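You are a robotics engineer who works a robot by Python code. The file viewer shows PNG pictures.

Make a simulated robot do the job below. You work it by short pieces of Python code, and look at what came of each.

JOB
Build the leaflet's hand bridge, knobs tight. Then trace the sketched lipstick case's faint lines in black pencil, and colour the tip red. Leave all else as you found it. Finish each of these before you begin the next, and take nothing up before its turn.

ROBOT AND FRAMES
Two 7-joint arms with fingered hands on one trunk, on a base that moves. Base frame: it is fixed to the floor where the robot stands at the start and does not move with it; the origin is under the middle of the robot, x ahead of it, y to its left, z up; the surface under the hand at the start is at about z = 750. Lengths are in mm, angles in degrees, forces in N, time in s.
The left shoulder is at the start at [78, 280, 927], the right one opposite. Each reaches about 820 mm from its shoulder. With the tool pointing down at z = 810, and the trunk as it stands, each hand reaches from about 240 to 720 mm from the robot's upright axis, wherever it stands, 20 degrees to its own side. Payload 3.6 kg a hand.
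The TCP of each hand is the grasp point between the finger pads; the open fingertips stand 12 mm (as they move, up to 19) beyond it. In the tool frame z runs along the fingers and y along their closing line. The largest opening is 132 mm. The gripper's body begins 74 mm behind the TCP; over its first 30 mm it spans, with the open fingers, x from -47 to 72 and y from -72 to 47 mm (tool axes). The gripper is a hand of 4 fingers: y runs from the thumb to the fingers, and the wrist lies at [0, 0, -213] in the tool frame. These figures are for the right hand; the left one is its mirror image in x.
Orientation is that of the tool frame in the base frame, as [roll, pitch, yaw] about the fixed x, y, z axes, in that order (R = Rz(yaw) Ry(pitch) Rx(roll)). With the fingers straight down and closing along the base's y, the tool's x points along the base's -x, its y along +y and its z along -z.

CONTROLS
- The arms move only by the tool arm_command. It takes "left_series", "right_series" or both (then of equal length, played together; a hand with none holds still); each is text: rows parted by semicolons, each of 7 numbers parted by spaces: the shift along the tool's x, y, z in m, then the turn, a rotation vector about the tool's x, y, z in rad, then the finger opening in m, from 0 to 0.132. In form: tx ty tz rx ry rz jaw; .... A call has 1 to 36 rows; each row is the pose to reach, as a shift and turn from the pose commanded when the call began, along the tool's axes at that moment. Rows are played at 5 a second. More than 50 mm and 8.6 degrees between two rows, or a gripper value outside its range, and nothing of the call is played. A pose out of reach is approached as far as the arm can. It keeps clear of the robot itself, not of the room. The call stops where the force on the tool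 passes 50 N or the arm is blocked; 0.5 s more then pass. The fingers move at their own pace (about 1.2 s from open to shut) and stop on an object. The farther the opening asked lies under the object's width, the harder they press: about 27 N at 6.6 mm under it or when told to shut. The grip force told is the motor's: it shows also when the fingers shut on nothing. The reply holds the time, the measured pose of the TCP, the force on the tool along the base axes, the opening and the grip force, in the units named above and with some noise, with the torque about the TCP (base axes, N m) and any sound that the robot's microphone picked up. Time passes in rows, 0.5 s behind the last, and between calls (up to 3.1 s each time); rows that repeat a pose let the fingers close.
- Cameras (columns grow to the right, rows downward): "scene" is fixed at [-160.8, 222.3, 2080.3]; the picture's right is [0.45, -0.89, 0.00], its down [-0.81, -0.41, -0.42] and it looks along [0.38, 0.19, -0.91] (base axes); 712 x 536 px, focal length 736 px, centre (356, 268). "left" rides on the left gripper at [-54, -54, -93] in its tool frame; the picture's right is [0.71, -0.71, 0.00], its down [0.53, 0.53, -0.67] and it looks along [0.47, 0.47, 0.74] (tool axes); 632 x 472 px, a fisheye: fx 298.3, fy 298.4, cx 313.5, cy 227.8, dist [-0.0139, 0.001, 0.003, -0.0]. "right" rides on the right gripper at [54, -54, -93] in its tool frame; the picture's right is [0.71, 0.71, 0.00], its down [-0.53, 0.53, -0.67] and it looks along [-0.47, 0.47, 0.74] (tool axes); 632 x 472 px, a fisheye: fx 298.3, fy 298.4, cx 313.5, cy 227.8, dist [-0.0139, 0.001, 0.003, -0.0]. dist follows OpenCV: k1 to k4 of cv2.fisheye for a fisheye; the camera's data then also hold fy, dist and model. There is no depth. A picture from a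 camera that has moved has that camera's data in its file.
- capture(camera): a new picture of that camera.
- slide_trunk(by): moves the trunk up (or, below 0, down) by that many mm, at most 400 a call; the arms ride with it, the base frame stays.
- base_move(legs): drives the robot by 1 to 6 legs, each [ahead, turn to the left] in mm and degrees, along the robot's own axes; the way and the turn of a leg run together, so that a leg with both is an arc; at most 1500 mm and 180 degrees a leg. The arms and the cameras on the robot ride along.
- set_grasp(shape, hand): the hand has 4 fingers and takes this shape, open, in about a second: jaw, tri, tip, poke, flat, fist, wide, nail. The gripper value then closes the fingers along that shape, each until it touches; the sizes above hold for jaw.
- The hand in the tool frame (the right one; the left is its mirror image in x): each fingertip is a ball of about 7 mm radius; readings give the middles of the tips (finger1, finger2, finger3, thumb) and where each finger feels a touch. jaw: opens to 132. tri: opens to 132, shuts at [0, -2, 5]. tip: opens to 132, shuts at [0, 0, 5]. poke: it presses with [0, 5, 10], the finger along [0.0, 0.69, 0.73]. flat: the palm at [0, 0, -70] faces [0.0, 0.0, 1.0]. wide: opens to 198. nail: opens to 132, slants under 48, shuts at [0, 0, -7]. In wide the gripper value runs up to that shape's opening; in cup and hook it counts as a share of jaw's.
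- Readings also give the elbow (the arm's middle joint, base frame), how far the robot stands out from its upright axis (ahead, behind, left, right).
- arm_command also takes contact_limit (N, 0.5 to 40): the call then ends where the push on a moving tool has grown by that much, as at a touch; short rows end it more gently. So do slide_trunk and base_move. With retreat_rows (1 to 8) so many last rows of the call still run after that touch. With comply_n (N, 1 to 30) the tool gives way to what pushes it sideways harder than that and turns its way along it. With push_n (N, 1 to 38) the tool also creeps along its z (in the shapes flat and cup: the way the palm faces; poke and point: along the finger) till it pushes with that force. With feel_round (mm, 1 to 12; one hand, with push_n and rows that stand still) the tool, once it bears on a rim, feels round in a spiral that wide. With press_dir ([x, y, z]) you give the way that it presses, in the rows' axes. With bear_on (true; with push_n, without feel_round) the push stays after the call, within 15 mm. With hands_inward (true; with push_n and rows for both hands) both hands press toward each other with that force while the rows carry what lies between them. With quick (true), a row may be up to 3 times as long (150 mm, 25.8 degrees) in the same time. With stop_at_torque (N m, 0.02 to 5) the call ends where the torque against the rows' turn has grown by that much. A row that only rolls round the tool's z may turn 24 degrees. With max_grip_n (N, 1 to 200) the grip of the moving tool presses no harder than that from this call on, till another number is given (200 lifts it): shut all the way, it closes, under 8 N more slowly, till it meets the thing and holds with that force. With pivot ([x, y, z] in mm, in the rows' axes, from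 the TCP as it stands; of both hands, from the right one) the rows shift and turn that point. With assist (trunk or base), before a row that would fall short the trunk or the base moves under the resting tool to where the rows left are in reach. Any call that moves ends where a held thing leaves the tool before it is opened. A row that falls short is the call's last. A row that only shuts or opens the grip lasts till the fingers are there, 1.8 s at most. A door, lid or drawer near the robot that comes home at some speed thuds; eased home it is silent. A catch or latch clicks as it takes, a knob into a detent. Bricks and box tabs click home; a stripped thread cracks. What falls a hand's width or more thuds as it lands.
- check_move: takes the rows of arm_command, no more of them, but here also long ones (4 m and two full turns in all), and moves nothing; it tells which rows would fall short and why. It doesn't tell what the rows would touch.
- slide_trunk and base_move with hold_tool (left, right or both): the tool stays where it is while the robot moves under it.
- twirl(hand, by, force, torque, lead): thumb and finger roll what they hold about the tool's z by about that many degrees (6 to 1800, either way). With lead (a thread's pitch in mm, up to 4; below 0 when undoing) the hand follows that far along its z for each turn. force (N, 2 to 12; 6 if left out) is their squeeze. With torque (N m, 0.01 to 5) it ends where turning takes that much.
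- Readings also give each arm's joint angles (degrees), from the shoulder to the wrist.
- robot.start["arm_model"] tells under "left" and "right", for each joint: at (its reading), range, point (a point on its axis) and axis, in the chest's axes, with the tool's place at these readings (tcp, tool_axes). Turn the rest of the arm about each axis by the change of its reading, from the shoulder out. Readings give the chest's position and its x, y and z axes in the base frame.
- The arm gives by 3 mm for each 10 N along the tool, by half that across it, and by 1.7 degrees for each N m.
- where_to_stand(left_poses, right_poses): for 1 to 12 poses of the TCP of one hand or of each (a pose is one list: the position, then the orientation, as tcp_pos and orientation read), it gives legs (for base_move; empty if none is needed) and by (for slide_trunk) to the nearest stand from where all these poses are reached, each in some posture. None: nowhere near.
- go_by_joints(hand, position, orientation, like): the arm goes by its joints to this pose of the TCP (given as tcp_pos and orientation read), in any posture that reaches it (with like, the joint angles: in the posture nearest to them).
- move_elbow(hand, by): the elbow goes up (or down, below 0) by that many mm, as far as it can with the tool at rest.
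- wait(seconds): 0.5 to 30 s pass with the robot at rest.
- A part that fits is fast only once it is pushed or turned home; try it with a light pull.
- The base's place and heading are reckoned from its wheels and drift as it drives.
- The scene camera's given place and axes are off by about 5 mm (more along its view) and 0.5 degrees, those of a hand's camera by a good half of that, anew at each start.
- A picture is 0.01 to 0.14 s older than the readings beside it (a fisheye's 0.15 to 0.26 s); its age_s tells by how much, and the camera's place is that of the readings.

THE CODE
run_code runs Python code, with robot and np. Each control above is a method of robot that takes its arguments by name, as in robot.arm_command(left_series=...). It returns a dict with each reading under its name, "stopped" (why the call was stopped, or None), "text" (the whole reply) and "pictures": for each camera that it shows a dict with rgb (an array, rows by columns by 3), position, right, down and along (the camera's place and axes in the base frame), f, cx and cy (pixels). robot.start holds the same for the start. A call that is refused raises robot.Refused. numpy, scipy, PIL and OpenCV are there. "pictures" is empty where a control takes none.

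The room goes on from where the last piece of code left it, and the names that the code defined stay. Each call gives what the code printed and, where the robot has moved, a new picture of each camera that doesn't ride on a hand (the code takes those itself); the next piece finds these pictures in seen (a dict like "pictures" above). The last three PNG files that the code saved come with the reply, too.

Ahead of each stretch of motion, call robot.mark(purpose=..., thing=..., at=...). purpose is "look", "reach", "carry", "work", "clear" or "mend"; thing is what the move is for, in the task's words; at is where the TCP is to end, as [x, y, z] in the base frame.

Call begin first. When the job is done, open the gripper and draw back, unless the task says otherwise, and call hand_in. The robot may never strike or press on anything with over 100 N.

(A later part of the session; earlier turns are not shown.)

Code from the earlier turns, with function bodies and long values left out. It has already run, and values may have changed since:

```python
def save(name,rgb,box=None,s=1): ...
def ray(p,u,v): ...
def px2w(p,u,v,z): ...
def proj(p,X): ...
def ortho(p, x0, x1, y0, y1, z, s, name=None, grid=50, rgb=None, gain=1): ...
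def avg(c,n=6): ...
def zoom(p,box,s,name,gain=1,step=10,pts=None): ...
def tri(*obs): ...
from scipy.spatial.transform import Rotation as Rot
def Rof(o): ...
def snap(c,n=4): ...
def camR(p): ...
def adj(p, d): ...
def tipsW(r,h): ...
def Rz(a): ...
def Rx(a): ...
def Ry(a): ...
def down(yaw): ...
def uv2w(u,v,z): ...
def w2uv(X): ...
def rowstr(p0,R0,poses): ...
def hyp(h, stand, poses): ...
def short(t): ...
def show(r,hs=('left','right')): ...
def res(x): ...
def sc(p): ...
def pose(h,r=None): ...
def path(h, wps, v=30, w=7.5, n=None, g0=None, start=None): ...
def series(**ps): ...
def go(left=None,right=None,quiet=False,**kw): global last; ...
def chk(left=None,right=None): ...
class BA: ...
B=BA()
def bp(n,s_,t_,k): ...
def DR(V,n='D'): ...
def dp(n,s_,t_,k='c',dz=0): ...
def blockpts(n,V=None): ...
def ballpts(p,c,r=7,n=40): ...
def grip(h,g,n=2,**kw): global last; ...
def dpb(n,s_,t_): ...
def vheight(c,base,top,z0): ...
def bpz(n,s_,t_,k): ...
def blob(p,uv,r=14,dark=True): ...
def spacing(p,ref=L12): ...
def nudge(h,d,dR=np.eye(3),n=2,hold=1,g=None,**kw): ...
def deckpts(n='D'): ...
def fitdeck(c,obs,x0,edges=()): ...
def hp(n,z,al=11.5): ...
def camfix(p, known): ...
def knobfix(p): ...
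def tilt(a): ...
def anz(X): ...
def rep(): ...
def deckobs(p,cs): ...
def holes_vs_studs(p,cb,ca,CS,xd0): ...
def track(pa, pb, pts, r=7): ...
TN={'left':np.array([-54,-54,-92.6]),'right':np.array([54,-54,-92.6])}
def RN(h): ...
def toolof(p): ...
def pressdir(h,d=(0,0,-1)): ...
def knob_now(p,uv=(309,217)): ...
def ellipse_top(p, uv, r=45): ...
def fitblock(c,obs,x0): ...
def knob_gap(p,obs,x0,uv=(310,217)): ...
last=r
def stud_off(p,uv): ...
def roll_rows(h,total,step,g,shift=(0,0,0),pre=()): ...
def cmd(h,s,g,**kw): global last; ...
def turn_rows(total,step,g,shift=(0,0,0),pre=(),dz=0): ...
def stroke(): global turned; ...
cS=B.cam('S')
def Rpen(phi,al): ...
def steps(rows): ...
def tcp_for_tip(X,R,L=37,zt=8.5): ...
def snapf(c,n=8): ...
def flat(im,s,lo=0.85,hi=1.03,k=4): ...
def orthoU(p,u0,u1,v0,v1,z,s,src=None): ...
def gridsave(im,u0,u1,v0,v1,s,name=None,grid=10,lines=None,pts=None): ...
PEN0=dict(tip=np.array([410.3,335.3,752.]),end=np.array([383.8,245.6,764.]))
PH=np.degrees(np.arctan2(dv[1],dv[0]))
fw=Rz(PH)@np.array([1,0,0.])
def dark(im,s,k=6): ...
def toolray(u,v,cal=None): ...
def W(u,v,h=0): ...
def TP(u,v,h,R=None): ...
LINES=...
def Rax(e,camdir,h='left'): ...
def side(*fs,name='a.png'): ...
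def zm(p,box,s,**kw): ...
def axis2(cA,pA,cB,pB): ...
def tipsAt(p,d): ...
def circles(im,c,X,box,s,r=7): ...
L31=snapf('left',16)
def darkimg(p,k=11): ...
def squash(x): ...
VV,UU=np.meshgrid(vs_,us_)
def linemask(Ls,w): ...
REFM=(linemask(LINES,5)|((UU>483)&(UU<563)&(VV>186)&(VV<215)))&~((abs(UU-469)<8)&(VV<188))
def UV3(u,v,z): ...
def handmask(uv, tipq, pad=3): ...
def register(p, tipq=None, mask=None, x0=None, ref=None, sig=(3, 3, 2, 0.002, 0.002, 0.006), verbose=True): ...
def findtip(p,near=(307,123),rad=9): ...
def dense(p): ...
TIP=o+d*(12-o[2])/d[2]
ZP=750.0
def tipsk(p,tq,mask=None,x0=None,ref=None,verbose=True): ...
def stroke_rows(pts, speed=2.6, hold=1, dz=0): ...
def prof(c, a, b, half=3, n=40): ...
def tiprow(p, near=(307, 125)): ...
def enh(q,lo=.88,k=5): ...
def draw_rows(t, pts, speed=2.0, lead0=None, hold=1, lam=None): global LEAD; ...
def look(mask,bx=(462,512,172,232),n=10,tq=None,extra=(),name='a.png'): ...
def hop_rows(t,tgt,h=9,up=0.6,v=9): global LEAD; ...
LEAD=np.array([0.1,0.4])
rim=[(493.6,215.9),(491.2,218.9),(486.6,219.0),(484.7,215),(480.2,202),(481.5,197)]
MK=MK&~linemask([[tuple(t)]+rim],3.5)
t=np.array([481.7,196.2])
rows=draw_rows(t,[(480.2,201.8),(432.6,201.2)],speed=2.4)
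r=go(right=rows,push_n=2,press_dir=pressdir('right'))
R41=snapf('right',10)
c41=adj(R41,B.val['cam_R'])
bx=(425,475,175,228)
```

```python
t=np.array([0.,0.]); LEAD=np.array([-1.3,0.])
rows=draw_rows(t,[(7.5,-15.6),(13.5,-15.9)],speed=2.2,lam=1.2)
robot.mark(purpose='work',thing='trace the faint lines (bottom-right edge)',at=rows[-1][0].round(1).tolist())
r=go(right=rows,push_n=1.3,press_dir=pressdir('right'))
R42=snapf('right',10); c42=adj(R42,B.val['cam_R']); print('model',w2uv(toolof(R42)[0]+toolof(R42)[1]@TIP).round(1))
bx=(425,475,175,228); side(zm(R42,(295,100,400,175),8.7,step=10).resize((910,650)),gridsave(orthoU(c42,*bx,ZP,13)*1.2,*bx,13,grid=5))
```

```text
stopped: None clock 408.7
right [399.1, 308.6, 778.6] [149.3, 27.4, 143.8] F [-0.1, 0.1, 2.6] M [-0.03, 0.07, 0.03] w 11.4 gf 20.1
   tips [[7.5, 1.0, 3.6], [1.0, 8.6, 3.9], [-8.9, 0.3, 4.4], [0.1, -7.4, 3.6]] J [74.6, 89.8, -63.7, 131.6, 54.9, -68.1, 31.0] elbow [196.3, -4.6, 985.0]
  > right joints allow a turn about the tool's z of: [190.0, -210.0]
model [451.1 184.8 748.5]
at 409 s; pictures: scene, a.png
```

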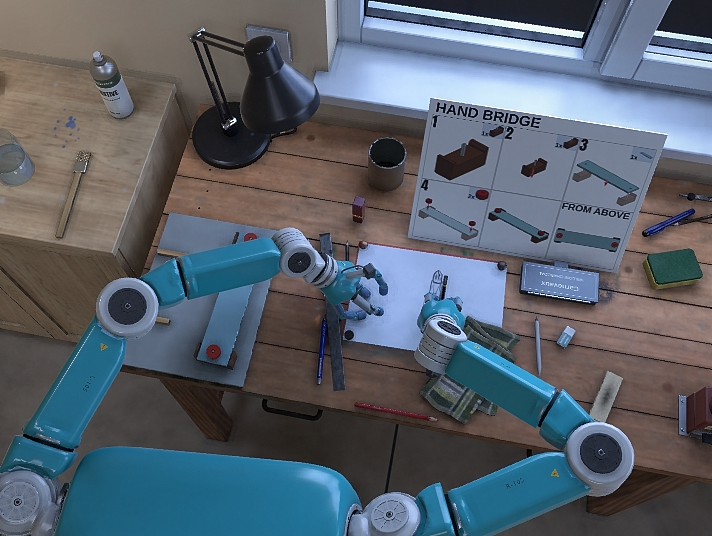

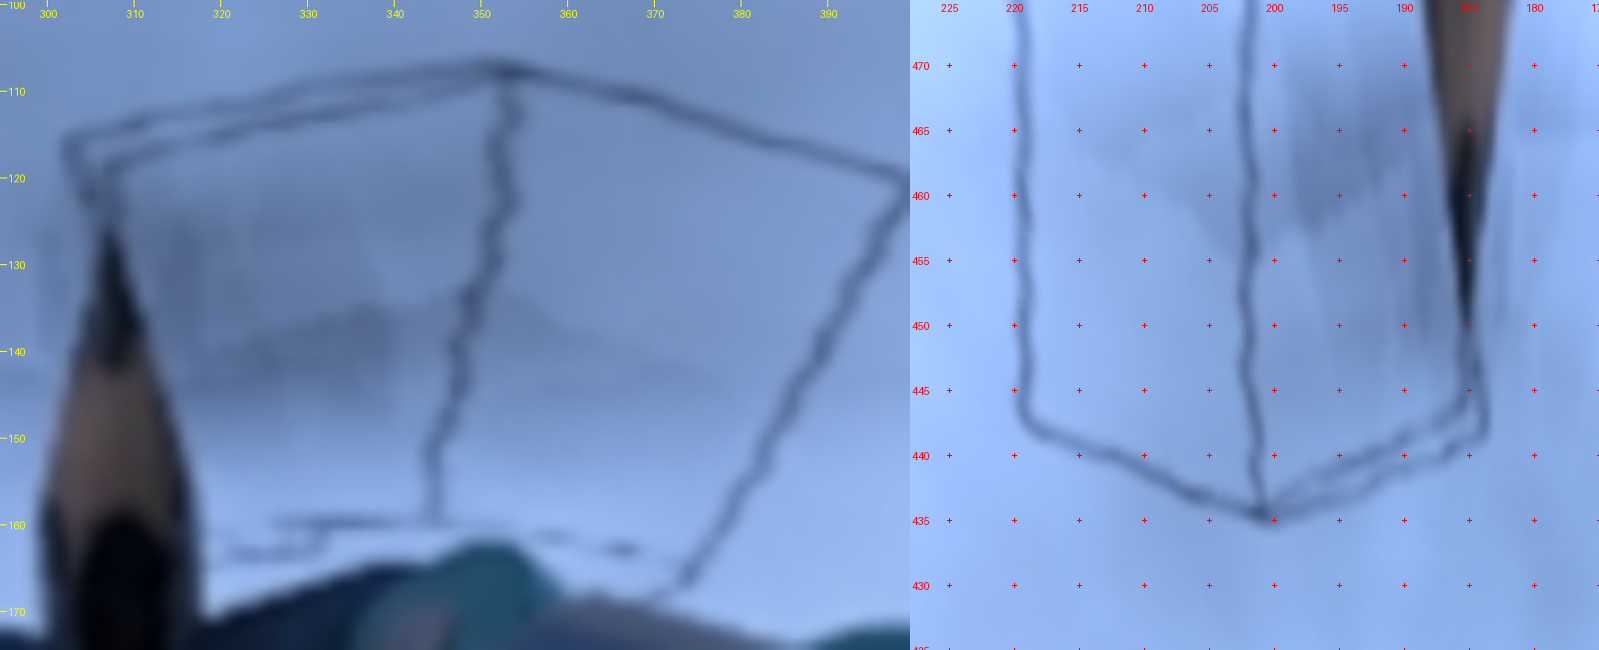

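```python
o,d=toolray(307.2,125.8); TIP=o+d*(11-o[2])/d[2]; print(TIP)
p0,R0=pose('right'); RP=Rpen(PH,5)
PPL=PEN0['tip']+[0,0,1.5]-RP@TIP; print(PPL,w2uv(PPL))
W2=uv2w(468,160,812); R2_=Rpen(130,20); PPRE=PPL-7*fw+[0,0,46]
rows=[(p0+[0,0,3],R0,0),(p0+[0,0,8],R0,0)]+path('right',[(W2,R2_,0),(PPRE,RP,0)],start=(p0+[0,0,11],R0),w=6.8)
print(len(rows),steps(rows)); chk(right=rows+[(PPL,RP,0)])
lc=np.array(L31['position'])
print([(round((p+R@TIP)[2]-ZP),round(np.linalg.norm(p+R@TN['right']-lc))) for p,R,g in rows])
robot.mark(purpose='carry',thing='black pencil back to its place',at=PPL.round(1).tolist())
r=go(right=rows+[rows[-1]]); print(r.get('right_touch'),r['left_ft_force'])
R43=snapf('right',24); q43=register(R43,None,mask=REFM&((UU>497)|(VV>205)))
bx=(422,572,160,245); im=orthoU(q43,*bx,ZP,7)
side(gridsave(im*1.15,*bx,7),gridsave(flat(im,7,.6),*bx,7,lines=LINES))
zm(R43,(200,0,500,300),3,gain=1.2,step=20).save('b.png')
```

```text
[ 24.29 -24.97  11.  ]
[401.2  302.81 767.49] [470.06 178.03 767.49]
23 (np.float64(5.0), np.float64(6.530179319088476))
[24] every row is in reach
[(1, 197), (6, 195), (10, 191), (13, 182), (17, 172), (21, 161), (24, 149), (27, 138), (31, 126), (33, 114), (36, 102), (38, 91), (39, 81), (40, 73), (42, 68), (43, 66), (44, 66), (45, 68), (46, 73), (47, 79), (48, 86), (49, 94), (49, 96)]
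stopped: None clock 413.9
right [398.0, 296.4, 813.3] [176.4, 3.6, 28.3] F [-0.3, -0.7, 0.3] M [-0.01, -0.02, 0.0] w 11.5 gf 19.9
   tips [[9.7, -0.3, 3.0], [0.0, 9.1, 2.9], [-8.6, -0.8, 4.5], [0.1, -7.4, 3.6]] J [89.6, 73.8, -64.6, 94.7, 97.9, -101.1, 125.1] elbow [249.8, 71.0, 990.1]
  > right joints allow a turn about the tool's z of: [40.0, -290.0]
[[6.1, -3.0, 8.3], [-3.1, 6.8, 7.8], [-6.7, 3.0, 7.8], [3.1, -5.8, 6.8]] [0.0, -0.2, 3.1]
reg [-1.56  0.4  -0.34] [0.   0.01 0.24] ncc 0.93
at 414 s; pictures: scene, a.png, b.png
```

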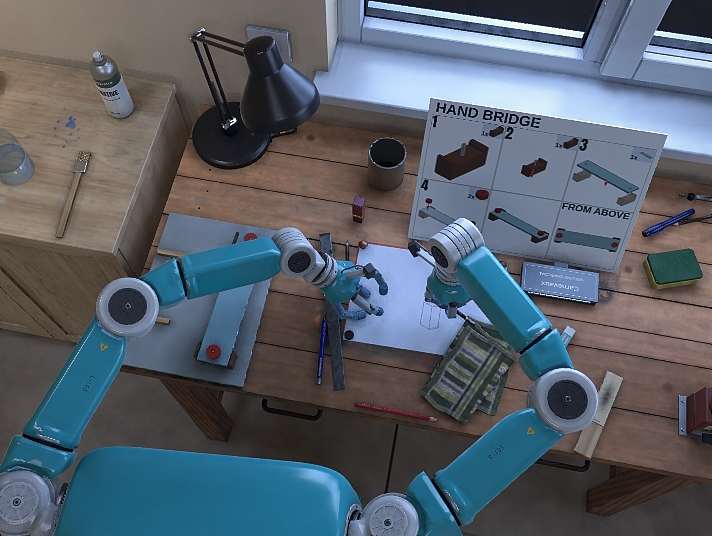

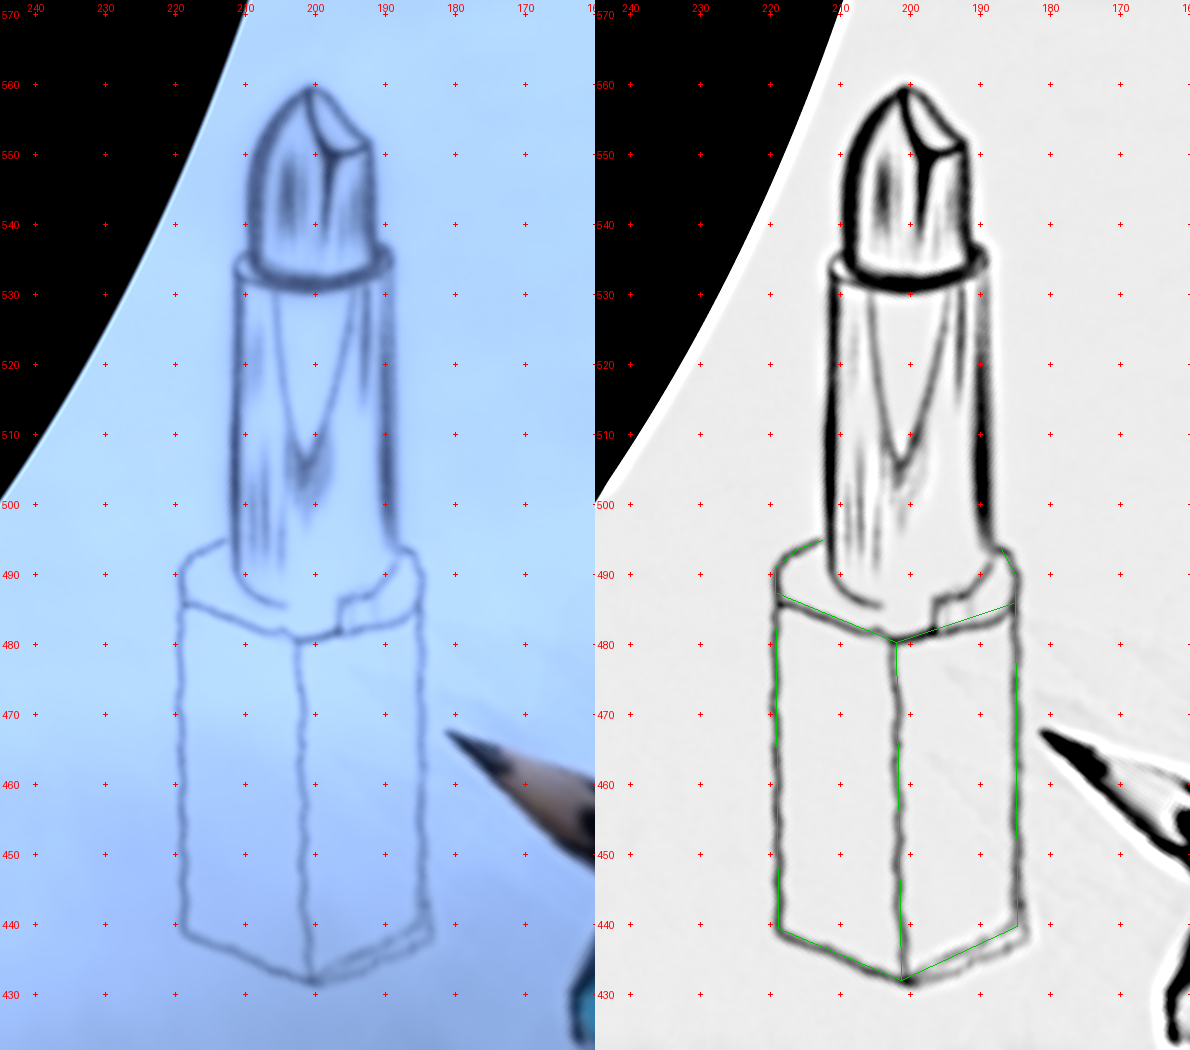

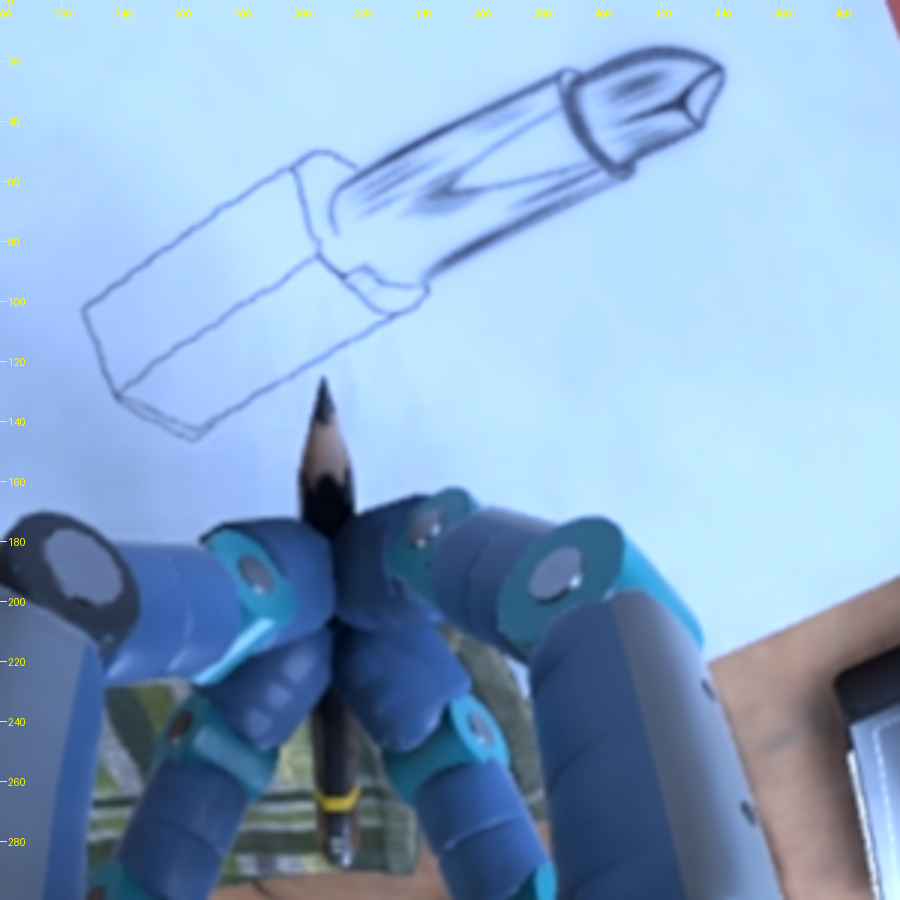

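```python
R43keep=(R43,q43)
p0,R0=pose('right'); pc,_=toolof(R43); p0m=(p0+pc)/2
d=PPL-p0m
rows=path('right',[(p0+d+[0,0,5],R0,0)],v=9)
r=go(right=rows,quiet=True)
p0,R0=pose('right'); print(p0)
rows=[(p0+[0,0,-z],R0,0) for z in (1.5,2.7,3.7,4.5,5.2,5.9)]
r=go(right=rows,contact_limit=1.0); print(r.get('right_touch'),r['left_ft_force'])
R44=snapf('right',8); print(toolof(R44)[0]); zm(R44,(200,30,500,310),3.6,gain=1.2,step=20).save('a.png')
```

```text
[402.2 302.  773.1]
stopped: None clock 417.2
right [402.7, 302.2, 767.5] [176.5, 3.6, 28.3] F [0.1, -0.3, -0.4] M [-0.01, -0.02, 0.01] w 11.5 gf 20.1
   tips [[9.7, -0.3, 3.0], [0.0, 9.1, 2.9], [-8.6, -0.8, 4.5], [0.1, -7.4, 3.6]] J [85.1, 71.8, -66.0, 95.1, 94.4, -96.2, 125.7] elbow [253.0, 76.1, 972.6]
  > right joints allow a turn about the tool's z of: [40.0, -290.0]
[[5.4, -2.7, 8.1], [-3.0, 7.4, 8.4], [-5.4, 2.5, 7.8], [3.6, -6.3, 6.7]] [-0.8, 1.1, 5.2]
[401.3  303.13 767.28]
at 417 s; pictures: scene, a.png
```

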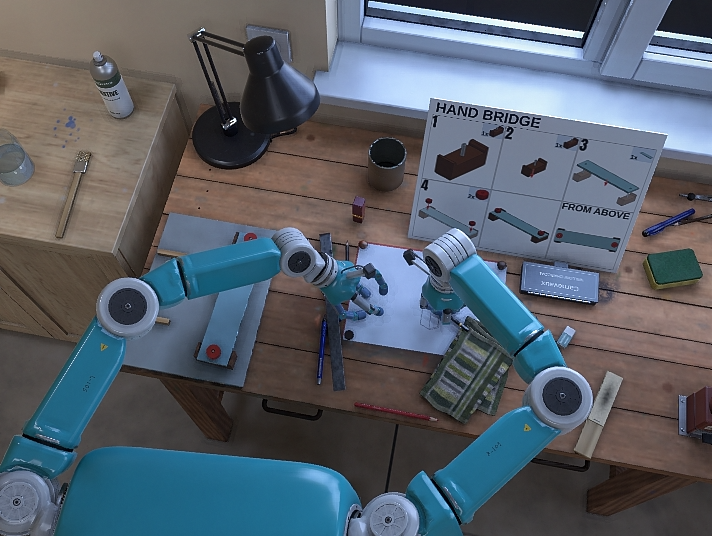

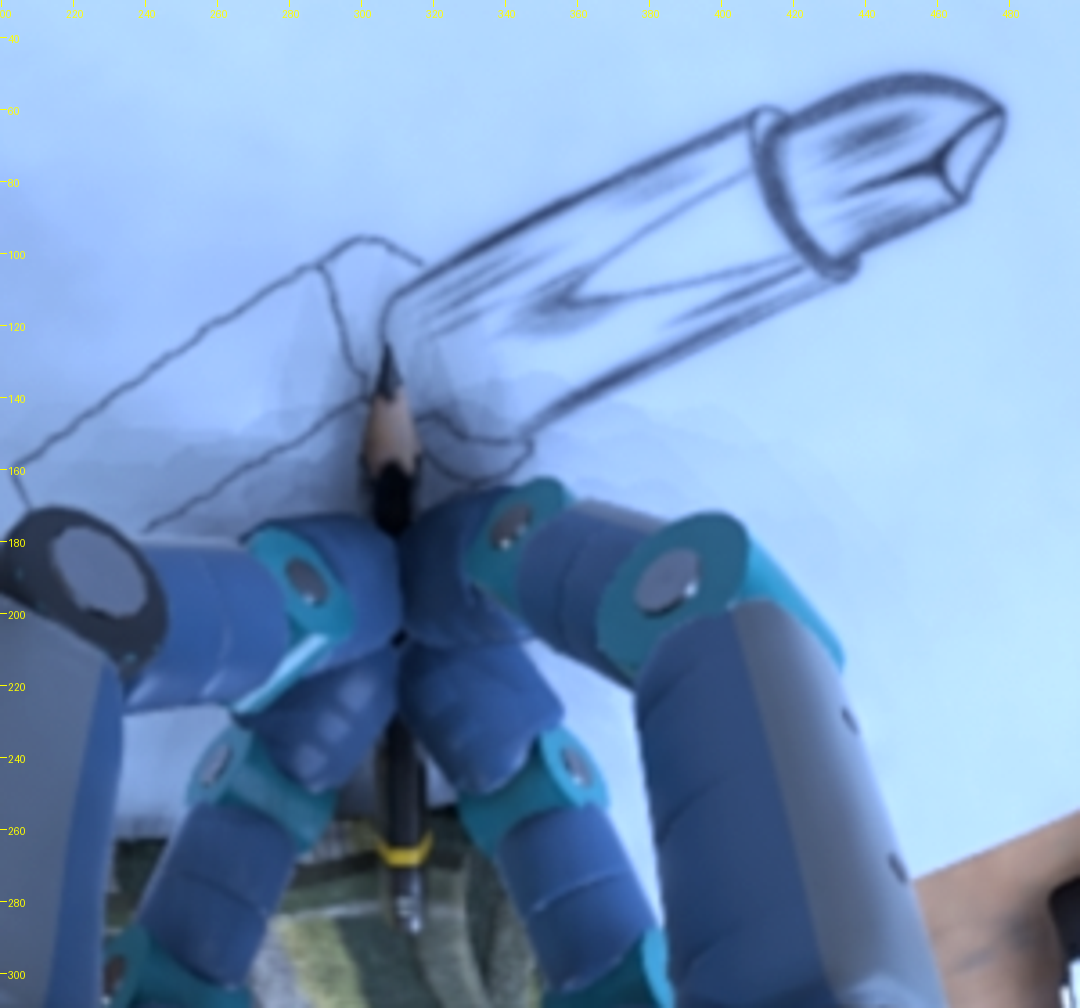

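```python
p0,R0=pose('right')
robot.mark(purpose='clear',thing='black pencil',at=(p0+[0,0,30]).round(1).tolist())
rows=[(p0,R0,18),(p0,R0,26),(p0+[0,0,1],R0,32),(p0+[0,0,6],R0,34),(p0+[0,0,16],R0,36),(p0+[0,0,30],R0,36)]
r=go(right=rows); print(r.get('right_touch'),r['left_ft_force'])
R45=snapf('right',8); S13=snap('scene',10); L45=snapf('left',10)
side(zm(R45,(200,10,500,290),2.2,gain=1.2,step=20),zm(L45,(520,10,632,235),2.74,gain=1.5,step=10).resize((307,616)))
zm(S13,(345,390,455,435),11,gain=1.3,step=10).save('b.png')
```

```text
stopped: None clock 419.5
right [401.7, 300.6, 796.4] [176.5, 3.6, 28.3] F [0.1, -0.6, 0.3] M [0.02, -0.05, -0.03] w 36.2 gf 0.1
   tips [[24.8, 0.6, 5.2], [0.2, 25.0, 5.1], [-24.8, -0.7, 4.7], [-0.2, -25.9, 5.4]] J [87.7, 72.2, -64.5, 94.0, 96.2, -99.7, 125.1] elbow [254.2, 74.3, 985.9]
  > right joints allow a turn about the tool's z of: [40.0, -290.0]
None [-0.5, -0.2, 4.8]
at 420 s; pictures: scene, a.png, b.png
```

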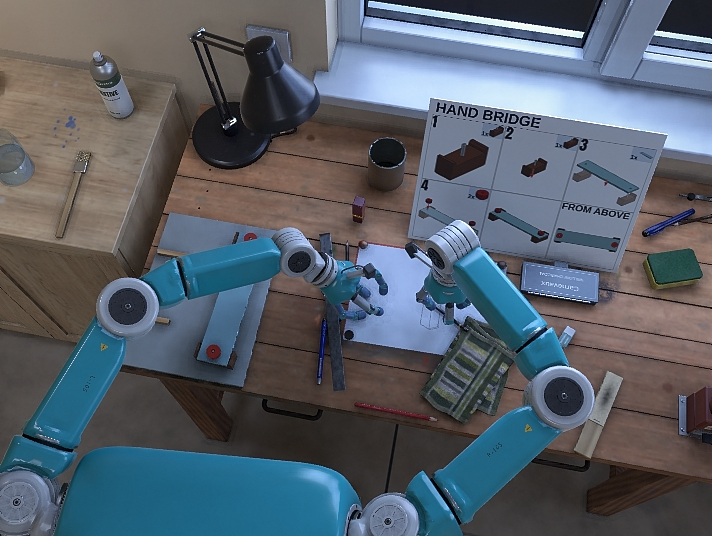

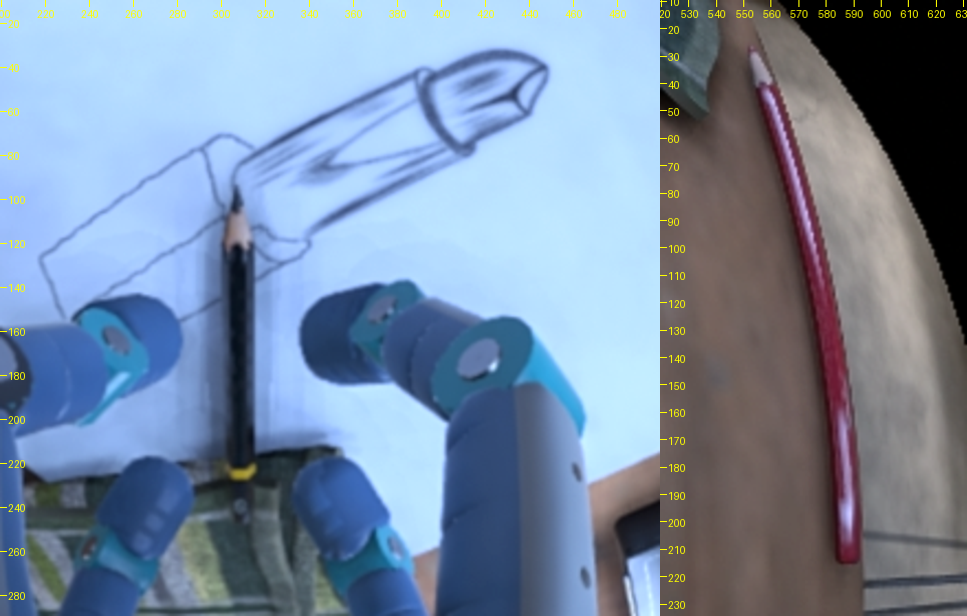

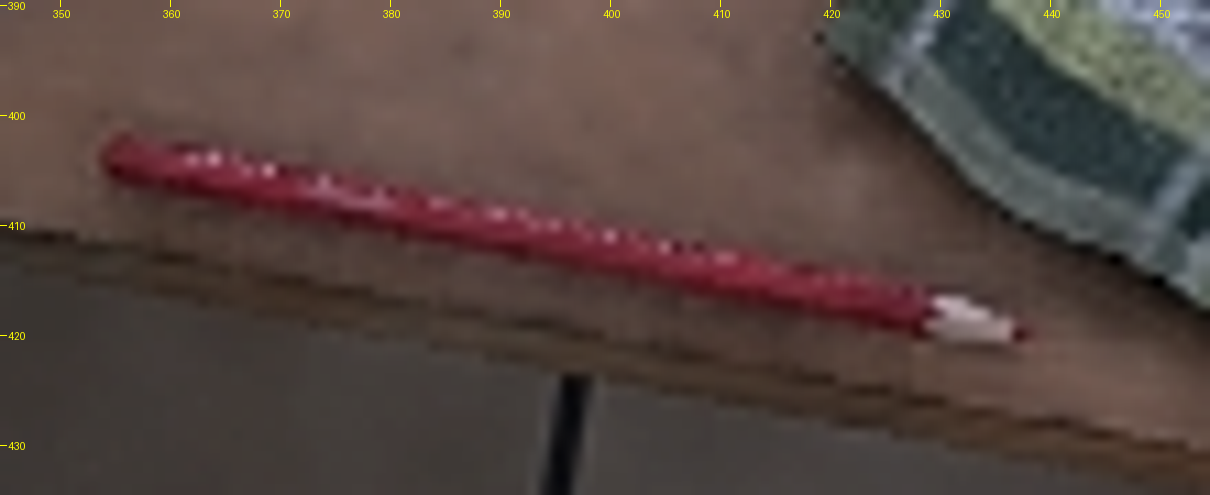

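```python
l45=adj(L45,B.val['cam_L'])
for z in (752,753.5): print(w2uv(px2w(cS,438,419.8,z)).round(1),w2uv(px2w(cS,354,403.5,z)).round(1),'|',w2uv(px2w(l45,552.5,27,z)).round(1),w2uv(px2w(l45,588,215,z)).round(1))
print('edge',[w2uv(px2w(cS,*q,749)).round(1) for q in ((360,412.3),(400,420.3),(440,428))])
RT0=px2w(cS,438,419.8,753); RE0=px2w(cS,354,403.5,753); dvR=(RT0-RE0)/np.linalg.norm(RT0-RE0); PHR=np.degrees(np.arctan2(dvR[1],dvR[0]))%360; print(PHR,np.linalg.norm(RT0-RE0))
RGR=Rpen(PHR,0); CR=RT0-39*dvR; PRE=np.array([CR[0],CR[1],805.])
rows=path('right',[(uv2w(425,165,825),Rpen(135,0),34),(uv2w(330,178,828),Rpen(215,0),32),(PRE,RGR,30)],w=7.3)
print(len(rows),steps(rows),min(np.linalg.norm(p+R@TN['right']-lc) for p,R,g in rows))
print(robot.check_move(**series(right=rows+[(PRE-[0,0,42],RGR,24)]))['text'])
```

```text
[259.9 158.3 752. ] [261.8 313.7 752. ] | [256.9 154.  752. ] [258.2 311.8 752. ]
[259.5 158.4 753.5] [261.5 313.7 753.5] | [258.9 155.7 753.5] [260.2 311.9 753.5]
edge [array([248.5, 300.1, 749. ]), array([247.2, 226. , 749. ]), array([246.5, 152.5, 749. ])]
285.5818810644883 155.35717049954943
31 (np.float64(9.500188965628706), np.float64(7.19850920471699)) 74.0429383553908
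right hand would fall short: row 26, 27, 28, 29, 30, 31, 32 (row 26: joint 3, 7 at its end (1 is at the shoulder); short by 5.0 mm and 141.0 degrees; another posture of the arm reaches the last pose; with assist the robot looks for a place from which the rows are in reach)
right fingertips at the last pose, as now bent (base frame): [[183.0, 243.0, 758.0], [173.0, 277.0, 758.0], [207.0, 286.0, 758.0], [217.0, 252.0, 758.0]]
at 420 s; pictures: scene
```

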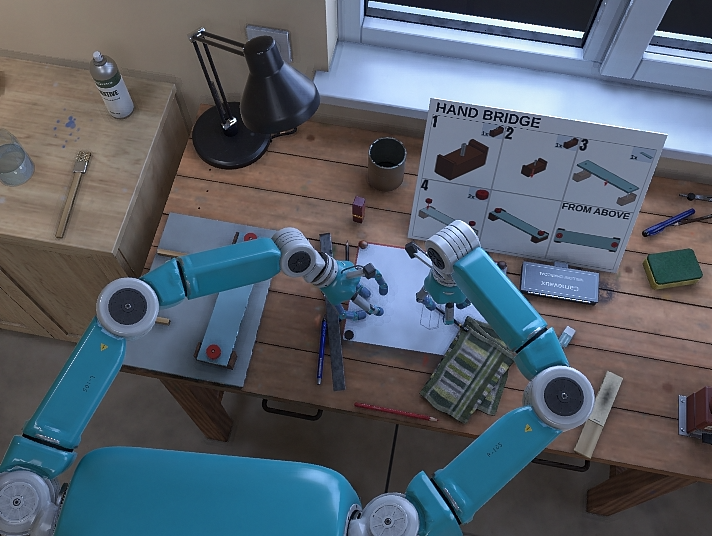

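```python
def rowstr(p0,R0,poses):
    out=[]; wp=np.zeros(3)
    for p,R,g in poses:
        t=R0.T@(np.array(p)-p0)/1000; w=Rot.from_matrix(R0.T@R).as_rotvec(); n=np.linalg.norm(w)
        if n>1e-6:
            w2=w-2*np.pi*w/n
            if np.linalg.norm(w2-wp)<np.linalg.norm(w-wp): w=w2
        wp=w; out.append(' '.join('%.5f'%a for a in list(t)+list(w)+[g/1000]))
    return '; '.join(out)
print(robot.check_move(**series(right=rows+[(PRE-[0,0,42],RGR,24)]))['text'])
W_=np.array([[float(a) for a in r_.split()] for r_ in series(right=rows)['right_series'].split(';')]); print(np.degrees(np.linalg.norm(np.diff(W_[:,3:6],axis=0),axis=1)).round(1))
```

```text
right hand would fall short: row 32 (row 32: joint 4, 6 at its end (1 is at the shoulder); short by 10.0 mm and 0.0 degrees; another posture of the arm reaches the last pose; with assist the robot looks for a place from which the rows are in reach)
right fingertips at the last pose, as now bent (base frame): [[183.0, 243.0, 758.0], [173.0, 277.0, 758.0], [207.0, 286.0, 758.0], [217.0, 252.0, 758.0]]
[6.6 7.2 7.2 7.2 7.2 7.2 7.2 7.2 7.2 7.2 7.2 7.2 7.2 7.2 7.2 7.2 7.2 7.2 7.2 7.2 7.2 7.2 7.2 7.2 7.2 7.2 7.2 7.2 6.6 2.4]
at 420 s; pictures: scene
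```

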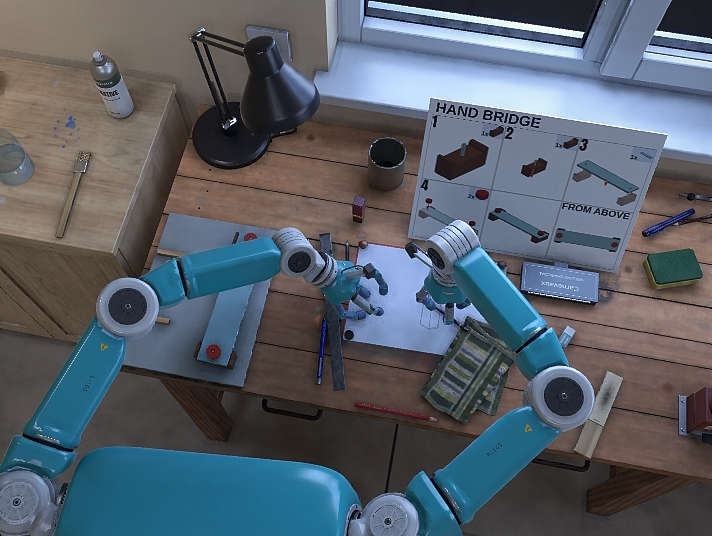

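```python
am=robot.start['arm_model']['right']; print(am)
print(last['text'].split('\n')[-8:])
def ori(R): return Rot.from_matrix(R).as_euler('xyz',degrees=True).round(2).tolist()
G_=[*(PRE-[0,0,42]).round(1).tolist(),*ori(RGR)]
print(robot.where_to_stand(right_poses=[G_])['text'])
for du in (0,4,8,12,20):
    rr=rows+[(PRE-[0,0,k]+uv2w(du,0,0),RGR,24) for k in (10,20,30,36,42)]
    print(du,short(robot.check_move(**series(right=rr))['text']))
```

```text
{'at': [108.16, 18.37, -47.3, 96.1, 100.46, -114.71, 14.22], 'range': [[-66.0, 170.0], [-23.0, 147.0], [-147.0, 147.0], [2.0, 144.0], [-164.0, 164.0], [-115.0, 115.0], [-172.0, 172.0]], 'point': [[18.9, -214.6, 1.3], [37.9, -274.9, 26.5], [126.8, -268.1, 55.1], [328.5, -226.3, 133.4], [328.0, -140.2, 177.4], [269.8, 32.3, 249.5], [280.2, 32.3, 195.5]], 'axis': [[-0.0003, -0.9554, 0.2955], [0.3126, -0.2807, -0.9075], [0.9497, 0.0723, 0.3048], [-0.2433, -0.4427, 0.863], [-0.2972, 0.881, 0.3681], [0.9521, 0.2445, 0.1834], [0.1892, -0.0003, -0.9819]], 'slides': [False, False, False, False, False, False, False], 'tcp': [310.1, 32.3, 40.5], 'tool_axes': [[-0.9819, 0.0011, -0.1892], [0.0011, 1.0, -0.0001], [0.1892, -0.0003, -0.9819]]}
['right_joint angles: [87.7, 72.2, -64.5, 94.0, 96.2, -99.7, 125.1]', 'right_elbow: [254.2, 74.3, 985.9]', "right joints allow a turn about the tool's z of: [40.0, -290.0]", 'trunk travel left (down, up): [-207.0, 469.0]', 'robot x, y, heading: [-202.7, 435.2, 21.9]', 'stands out: [590.0, 259.0, 351.0, 573.0]', 'chest position: [-168.6, 450.7, 932.8]', 'chest axes: [[0.9143, 0.3637, -0.1783], [-0.3696, 0.9292, -0.0001], [0.1656, 0.066, 0.984]]']
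legs: []
by: 0.0
0 right hand would fall short: row 35, 36 (row 35: joint 4, 6 at its end (1 is at the shoulder); short by 4.0 mm and 0.0 degrees; another posture of the arm reaches the last pose; with assist the robot looks for a place from which the rows are in reach)
4 every row is in reach
8 every row is in reach
12 every row is in reach
20 every row is in reach
at 420 s; pictures: scene
```

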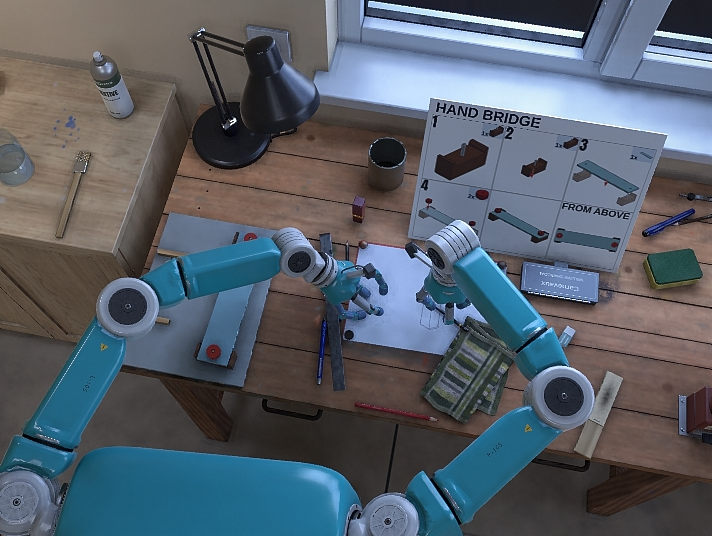

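```python
def lean(deg): return Rot.from_rotvec(np.radians(deg)*uv2w(0,1,0)).as_matrix()
print(w2uv(lean(-3)@np.array([0,0,213.])),w2uv(lean(3)@np.array([0,0,213.])))
RGR=lean(3)@Rpen(PHR,0); PGR=CR-RGR@np.array([0,0,10.5]); PRE=PGR+[0,0,42]
rows=path('right',[(uv2w(425,165,825),Rpen(135,0),34),(uv2w(330,178,828),Rpen(215,0),32),(PRE,RGR,30)],w=7.3)
for du in (0,-4,-8,-12):
    rr=rows+[(PRE-[0,0,k]+uv2w(du,0,0),RGR,24) for k in (10,20,30,38,44)]
    print(du,short(robot.check_move(**series(right=rr))['text'])[:200])
```

```text
[-11.15   0.   212.71] [ 11.15  -0.   212.71]
0 every row is in reach
-4 every row is in reach
-8 every row is in reach
-12 right hand would fall short: row 35, 36 (row 35: joint 4, 6 at its end (1 is at the shoulder); short by 7.0 mm and 0.0 degrees; another posture of the arm reaches the last pose; with assist the robot
at 420 s; pictures: scene
```

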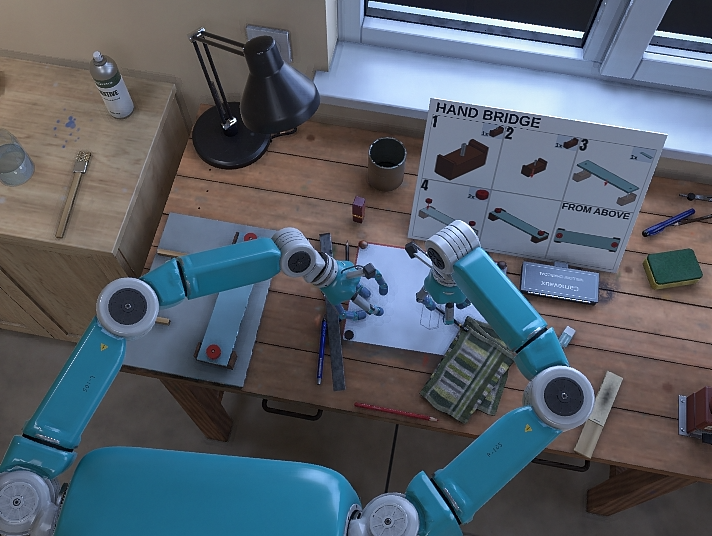

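```python
robot.mark(purpose='reach',thing='red pencil',at=PGR.round(1).tolist())
r=go(right=rows+[rows[-1]]); print(r['left_ft_force'],r['left_tcp_pos'],PRE)
R46=snapf('right',12); c46=adj(R46,B.val['cam_R']); print(toolof(R46)[0])
pp=np.array([RT0-t*dvR for t in (0,19,39,80,155)])
zm(R46,(200,30,440,340),3.6,gain=1.5,step=20,pts=proj(c46,pp)).save('a.png'); print(proj(c46,pp).round(1))
```

```text
stopped: None clock 426.3
right [196.3, 263.9, 805.2] [178.0, -2.1, -119.2] F [0.7, 0.0, 0.1] M [-0.01, -0.03, -0.01] w 31.4 gf 0.0
   tips [[22.2, 0.7, 4.8], [-0.1, 21.9, 4.6], [-22.6, 0.0, 4.4], [1.1, -22.4, 4.9]] J [74.1, 94.1, -45.2, 141.7, 111.4, -91.7, -60.6] elbow [175.2, -19.8, 1007.5]
  > right joints allow a turn about the tool's z of: [230.0, -110.0]
[-0.3, -0.9, 4.7] [350.0, 433.6, 777.6] [194.81 262.58 805.49]
[194.84 266.1  805.82]
[[307.5  81.6]
 [307.7 116.1]
 [308.  149.5]
 [308.5 207.7]
 [309.4 281.2]]
at 426 s; pictures: scene, a.png
```

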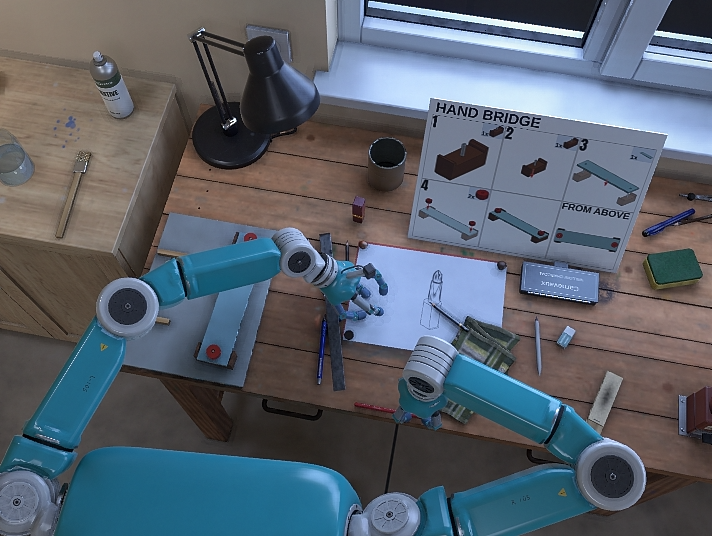

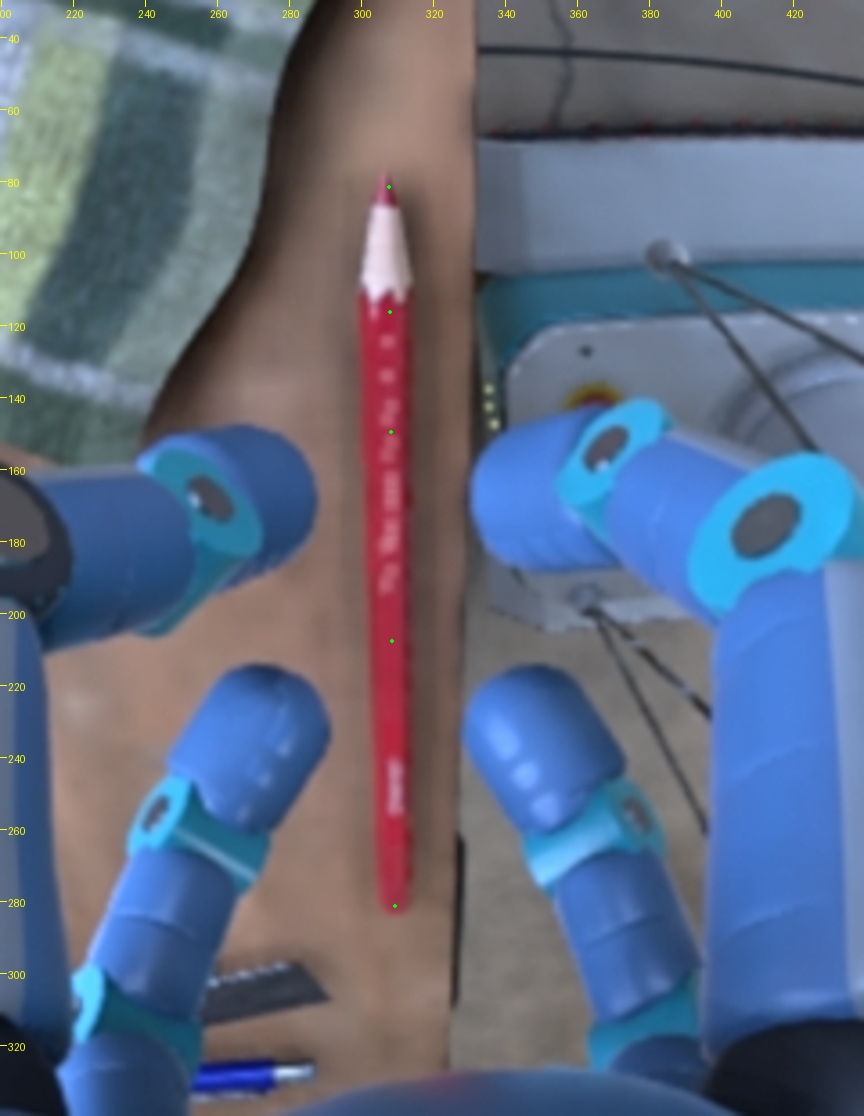

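```python
RT=px2w(c46,306.7,77.5,753); RE=px2w(c46,308.8,281.5,753); dvR=(RT-RE)/np.linalg.norm(RT-RE); print(np.degrees(np.arctan2(dvR[1],dvR[0]))%360,np.linalg.norm(RT-RE),w2uv(RT),w2uv(RE))
pc,Rc=toolof(R46); p0,R0=pose('right')
CR=RT-38*dvR; PGR=CR-Rc@np.array([0,0,10.5]); d=PGR-pc; print(d,w2uv(d))
rows=path('right',[(p0+[d[0],d[1],d[2]+20],R0,29),(p0+d+[0,0,7],R0,27)],v=9)
r=go(right=rows+[rows[-1]])
R47=snapf('right',8); c47=adj(R47,B.val['cam_R']); print(toolof(R47)[0])
pp=np.array([RT-t*dvR for t in (0,19,38,80,155)])
zm(R47,(220,90,400,340),4.4,gain=1.5,step=10,pts=proj(c47,pp)).save('a.png'); print(proj(c47,pp).round(1))
```

```text
285.5626616647156 157.50113093953223 [260.01 156.18 753.  ] [262.04 313.67 753.  ]
[  1.2   -6.46 -42.33] [ -0.66  -6.54 -42.33]
stopped: None clock 427.8
right [195.0, 257.1, 770.0] [178.0, -2.1, -119.5] F [0.0, -0.3, -0.6] M [-0.04, 0.0, 0.01] w 26.4 gf 0.1
   tips [[19.8, 0.0, 4.8], [0.3, 20.7, 4.8], [-20.0, 0.0, 5.7], [-0.4, -20.2, 6.3]] J [68.3, 95.0, -47.7, 143.7, 104.7, -87.1, -61.5] elbow [173.3, -27.0, 997.1]
  > right joints allow a turn about the tool's z of: [230.0, -110.0]
[194.25 258.44 770.2 ]
[[302.8 114.4]
 [303.4 155.9]
 [304.  192.2]
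 [305.2 254.6]
 [306.9 322.5]]
at 428 s; pictures: scene, a.png
```

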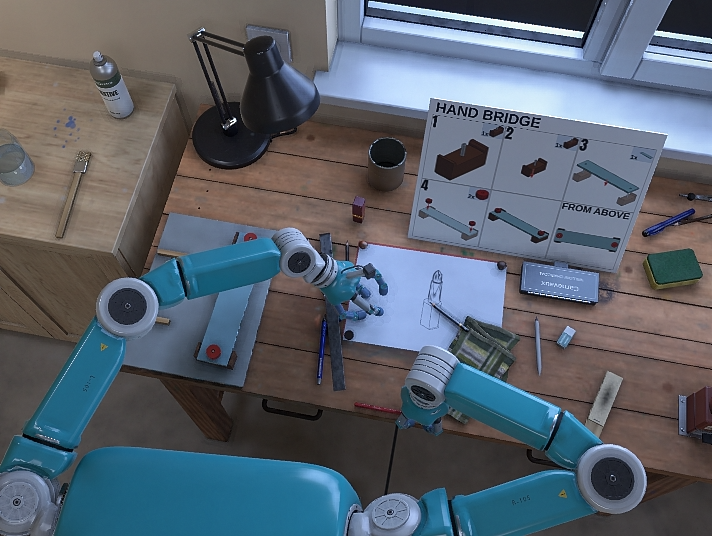

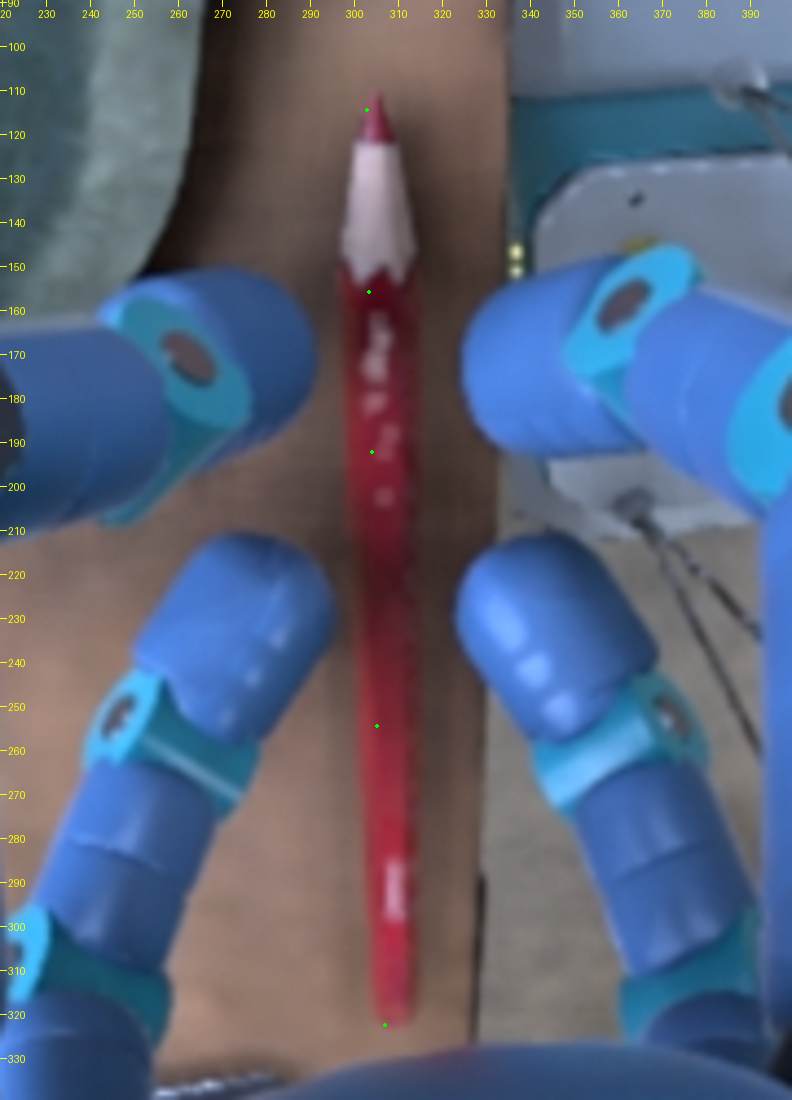

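```python
p0,R0=pose('right'); p1=p0+uv2w(1.6,0,0)
r=go(right=[(p1,R0,27)]*6,push_n=3,press_dir=pressdir('right')); print(r.get('right_touch'))
R48=snapf('right',8); c48=adj(R48,B.val['cam_R']); print(toolof(R48)[0])
zm(R48,(220,90,400,340),4.4,gain=1.5,step=10,pts=proj(c48,pp)).save('a.png')
```

```text
stopped: None clock 429.4
right [196.9, 258.0, 765.0] [178.0, -2.1, -119.5] F [0.1, 0.4, -0.1] M [0.02, 0.02, -0.04] w 26.4 gf 0.0
   tips [[19.8, 0.0, 4.8], [0.3, 20.7, 4.8], [-20.0, 0.0, 5.7], [-0.4, -20.2, 6.3]] J [67.6, 94.6, -48.2, 143.4, 103.5, -86.7, -61.7] elbow [174.1, -26.4, 993.3]
  > right joints allow a turn about the tool's z of: [230.0, -110.0]
None
[197.27 259.34 764.97]
at 429 s; pictures: scene, a.png
```

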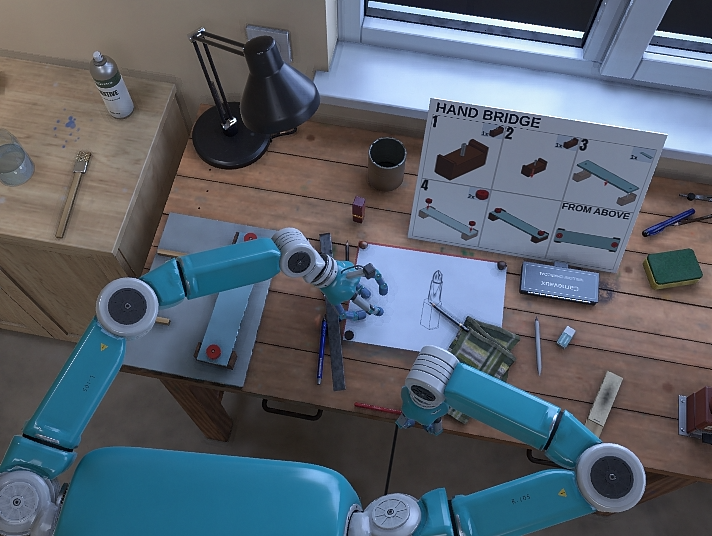

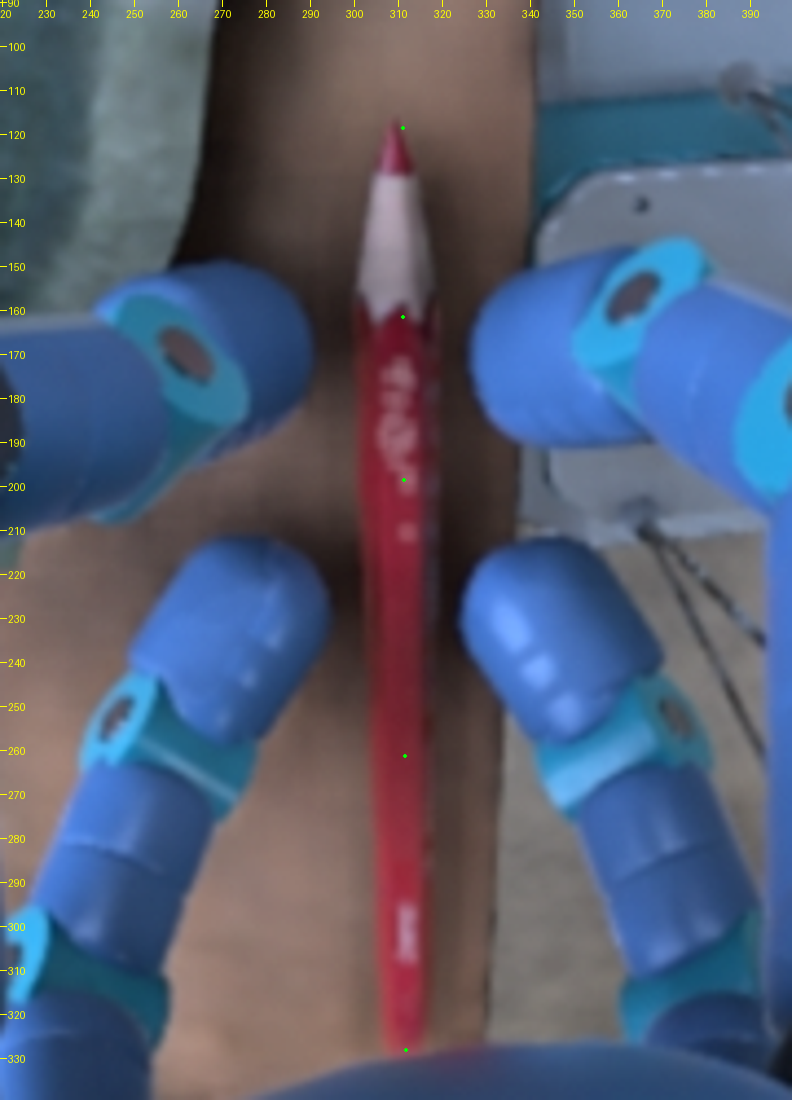

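```python
p0,R0=pose('right')
r=go(right=[(p0,R0,23)]*6,push_n=4,press_dir=pressdir('right')); print(r.get('right_touch'))
R49=snapf('right',8); c49=adj(R49,B.val['cam_R']); print(toolof(R49)[0])
zm(R49,(220,90,400,340),4.4,gain=1.5,step=10,pts=proj(c49,pp)).save('a.png')
```

```text
stopped: None clock 431.2
right [197.4, 259.0, 761.5] [178.2, -1.9, -119.4] F [-0.7, 0.5, 6.2] M [0.03, -0.1, -0.05] w 22.9 gf 0.0
   tips [[18.1, -0.1, 5.0], [0.8, 18.5, 4.9], [-16.7, -0.3, 4.7], [-0.3, -17.7, 5.3]] J [67.3, 94.5, -48.3, 143.6, 102.9, -86.4, -61.5] elbow [175.6, -25.8, 994.1]
  > right joints allow a turn about the tool's z of: [230.0, -110.0]
[None, None, [-16.1, -3.4, 12.8], [-4.0, -18.4, 12.0]]
[197.05 257.98 762.4 ]
at 431 s; pictures: scene, a.png
```

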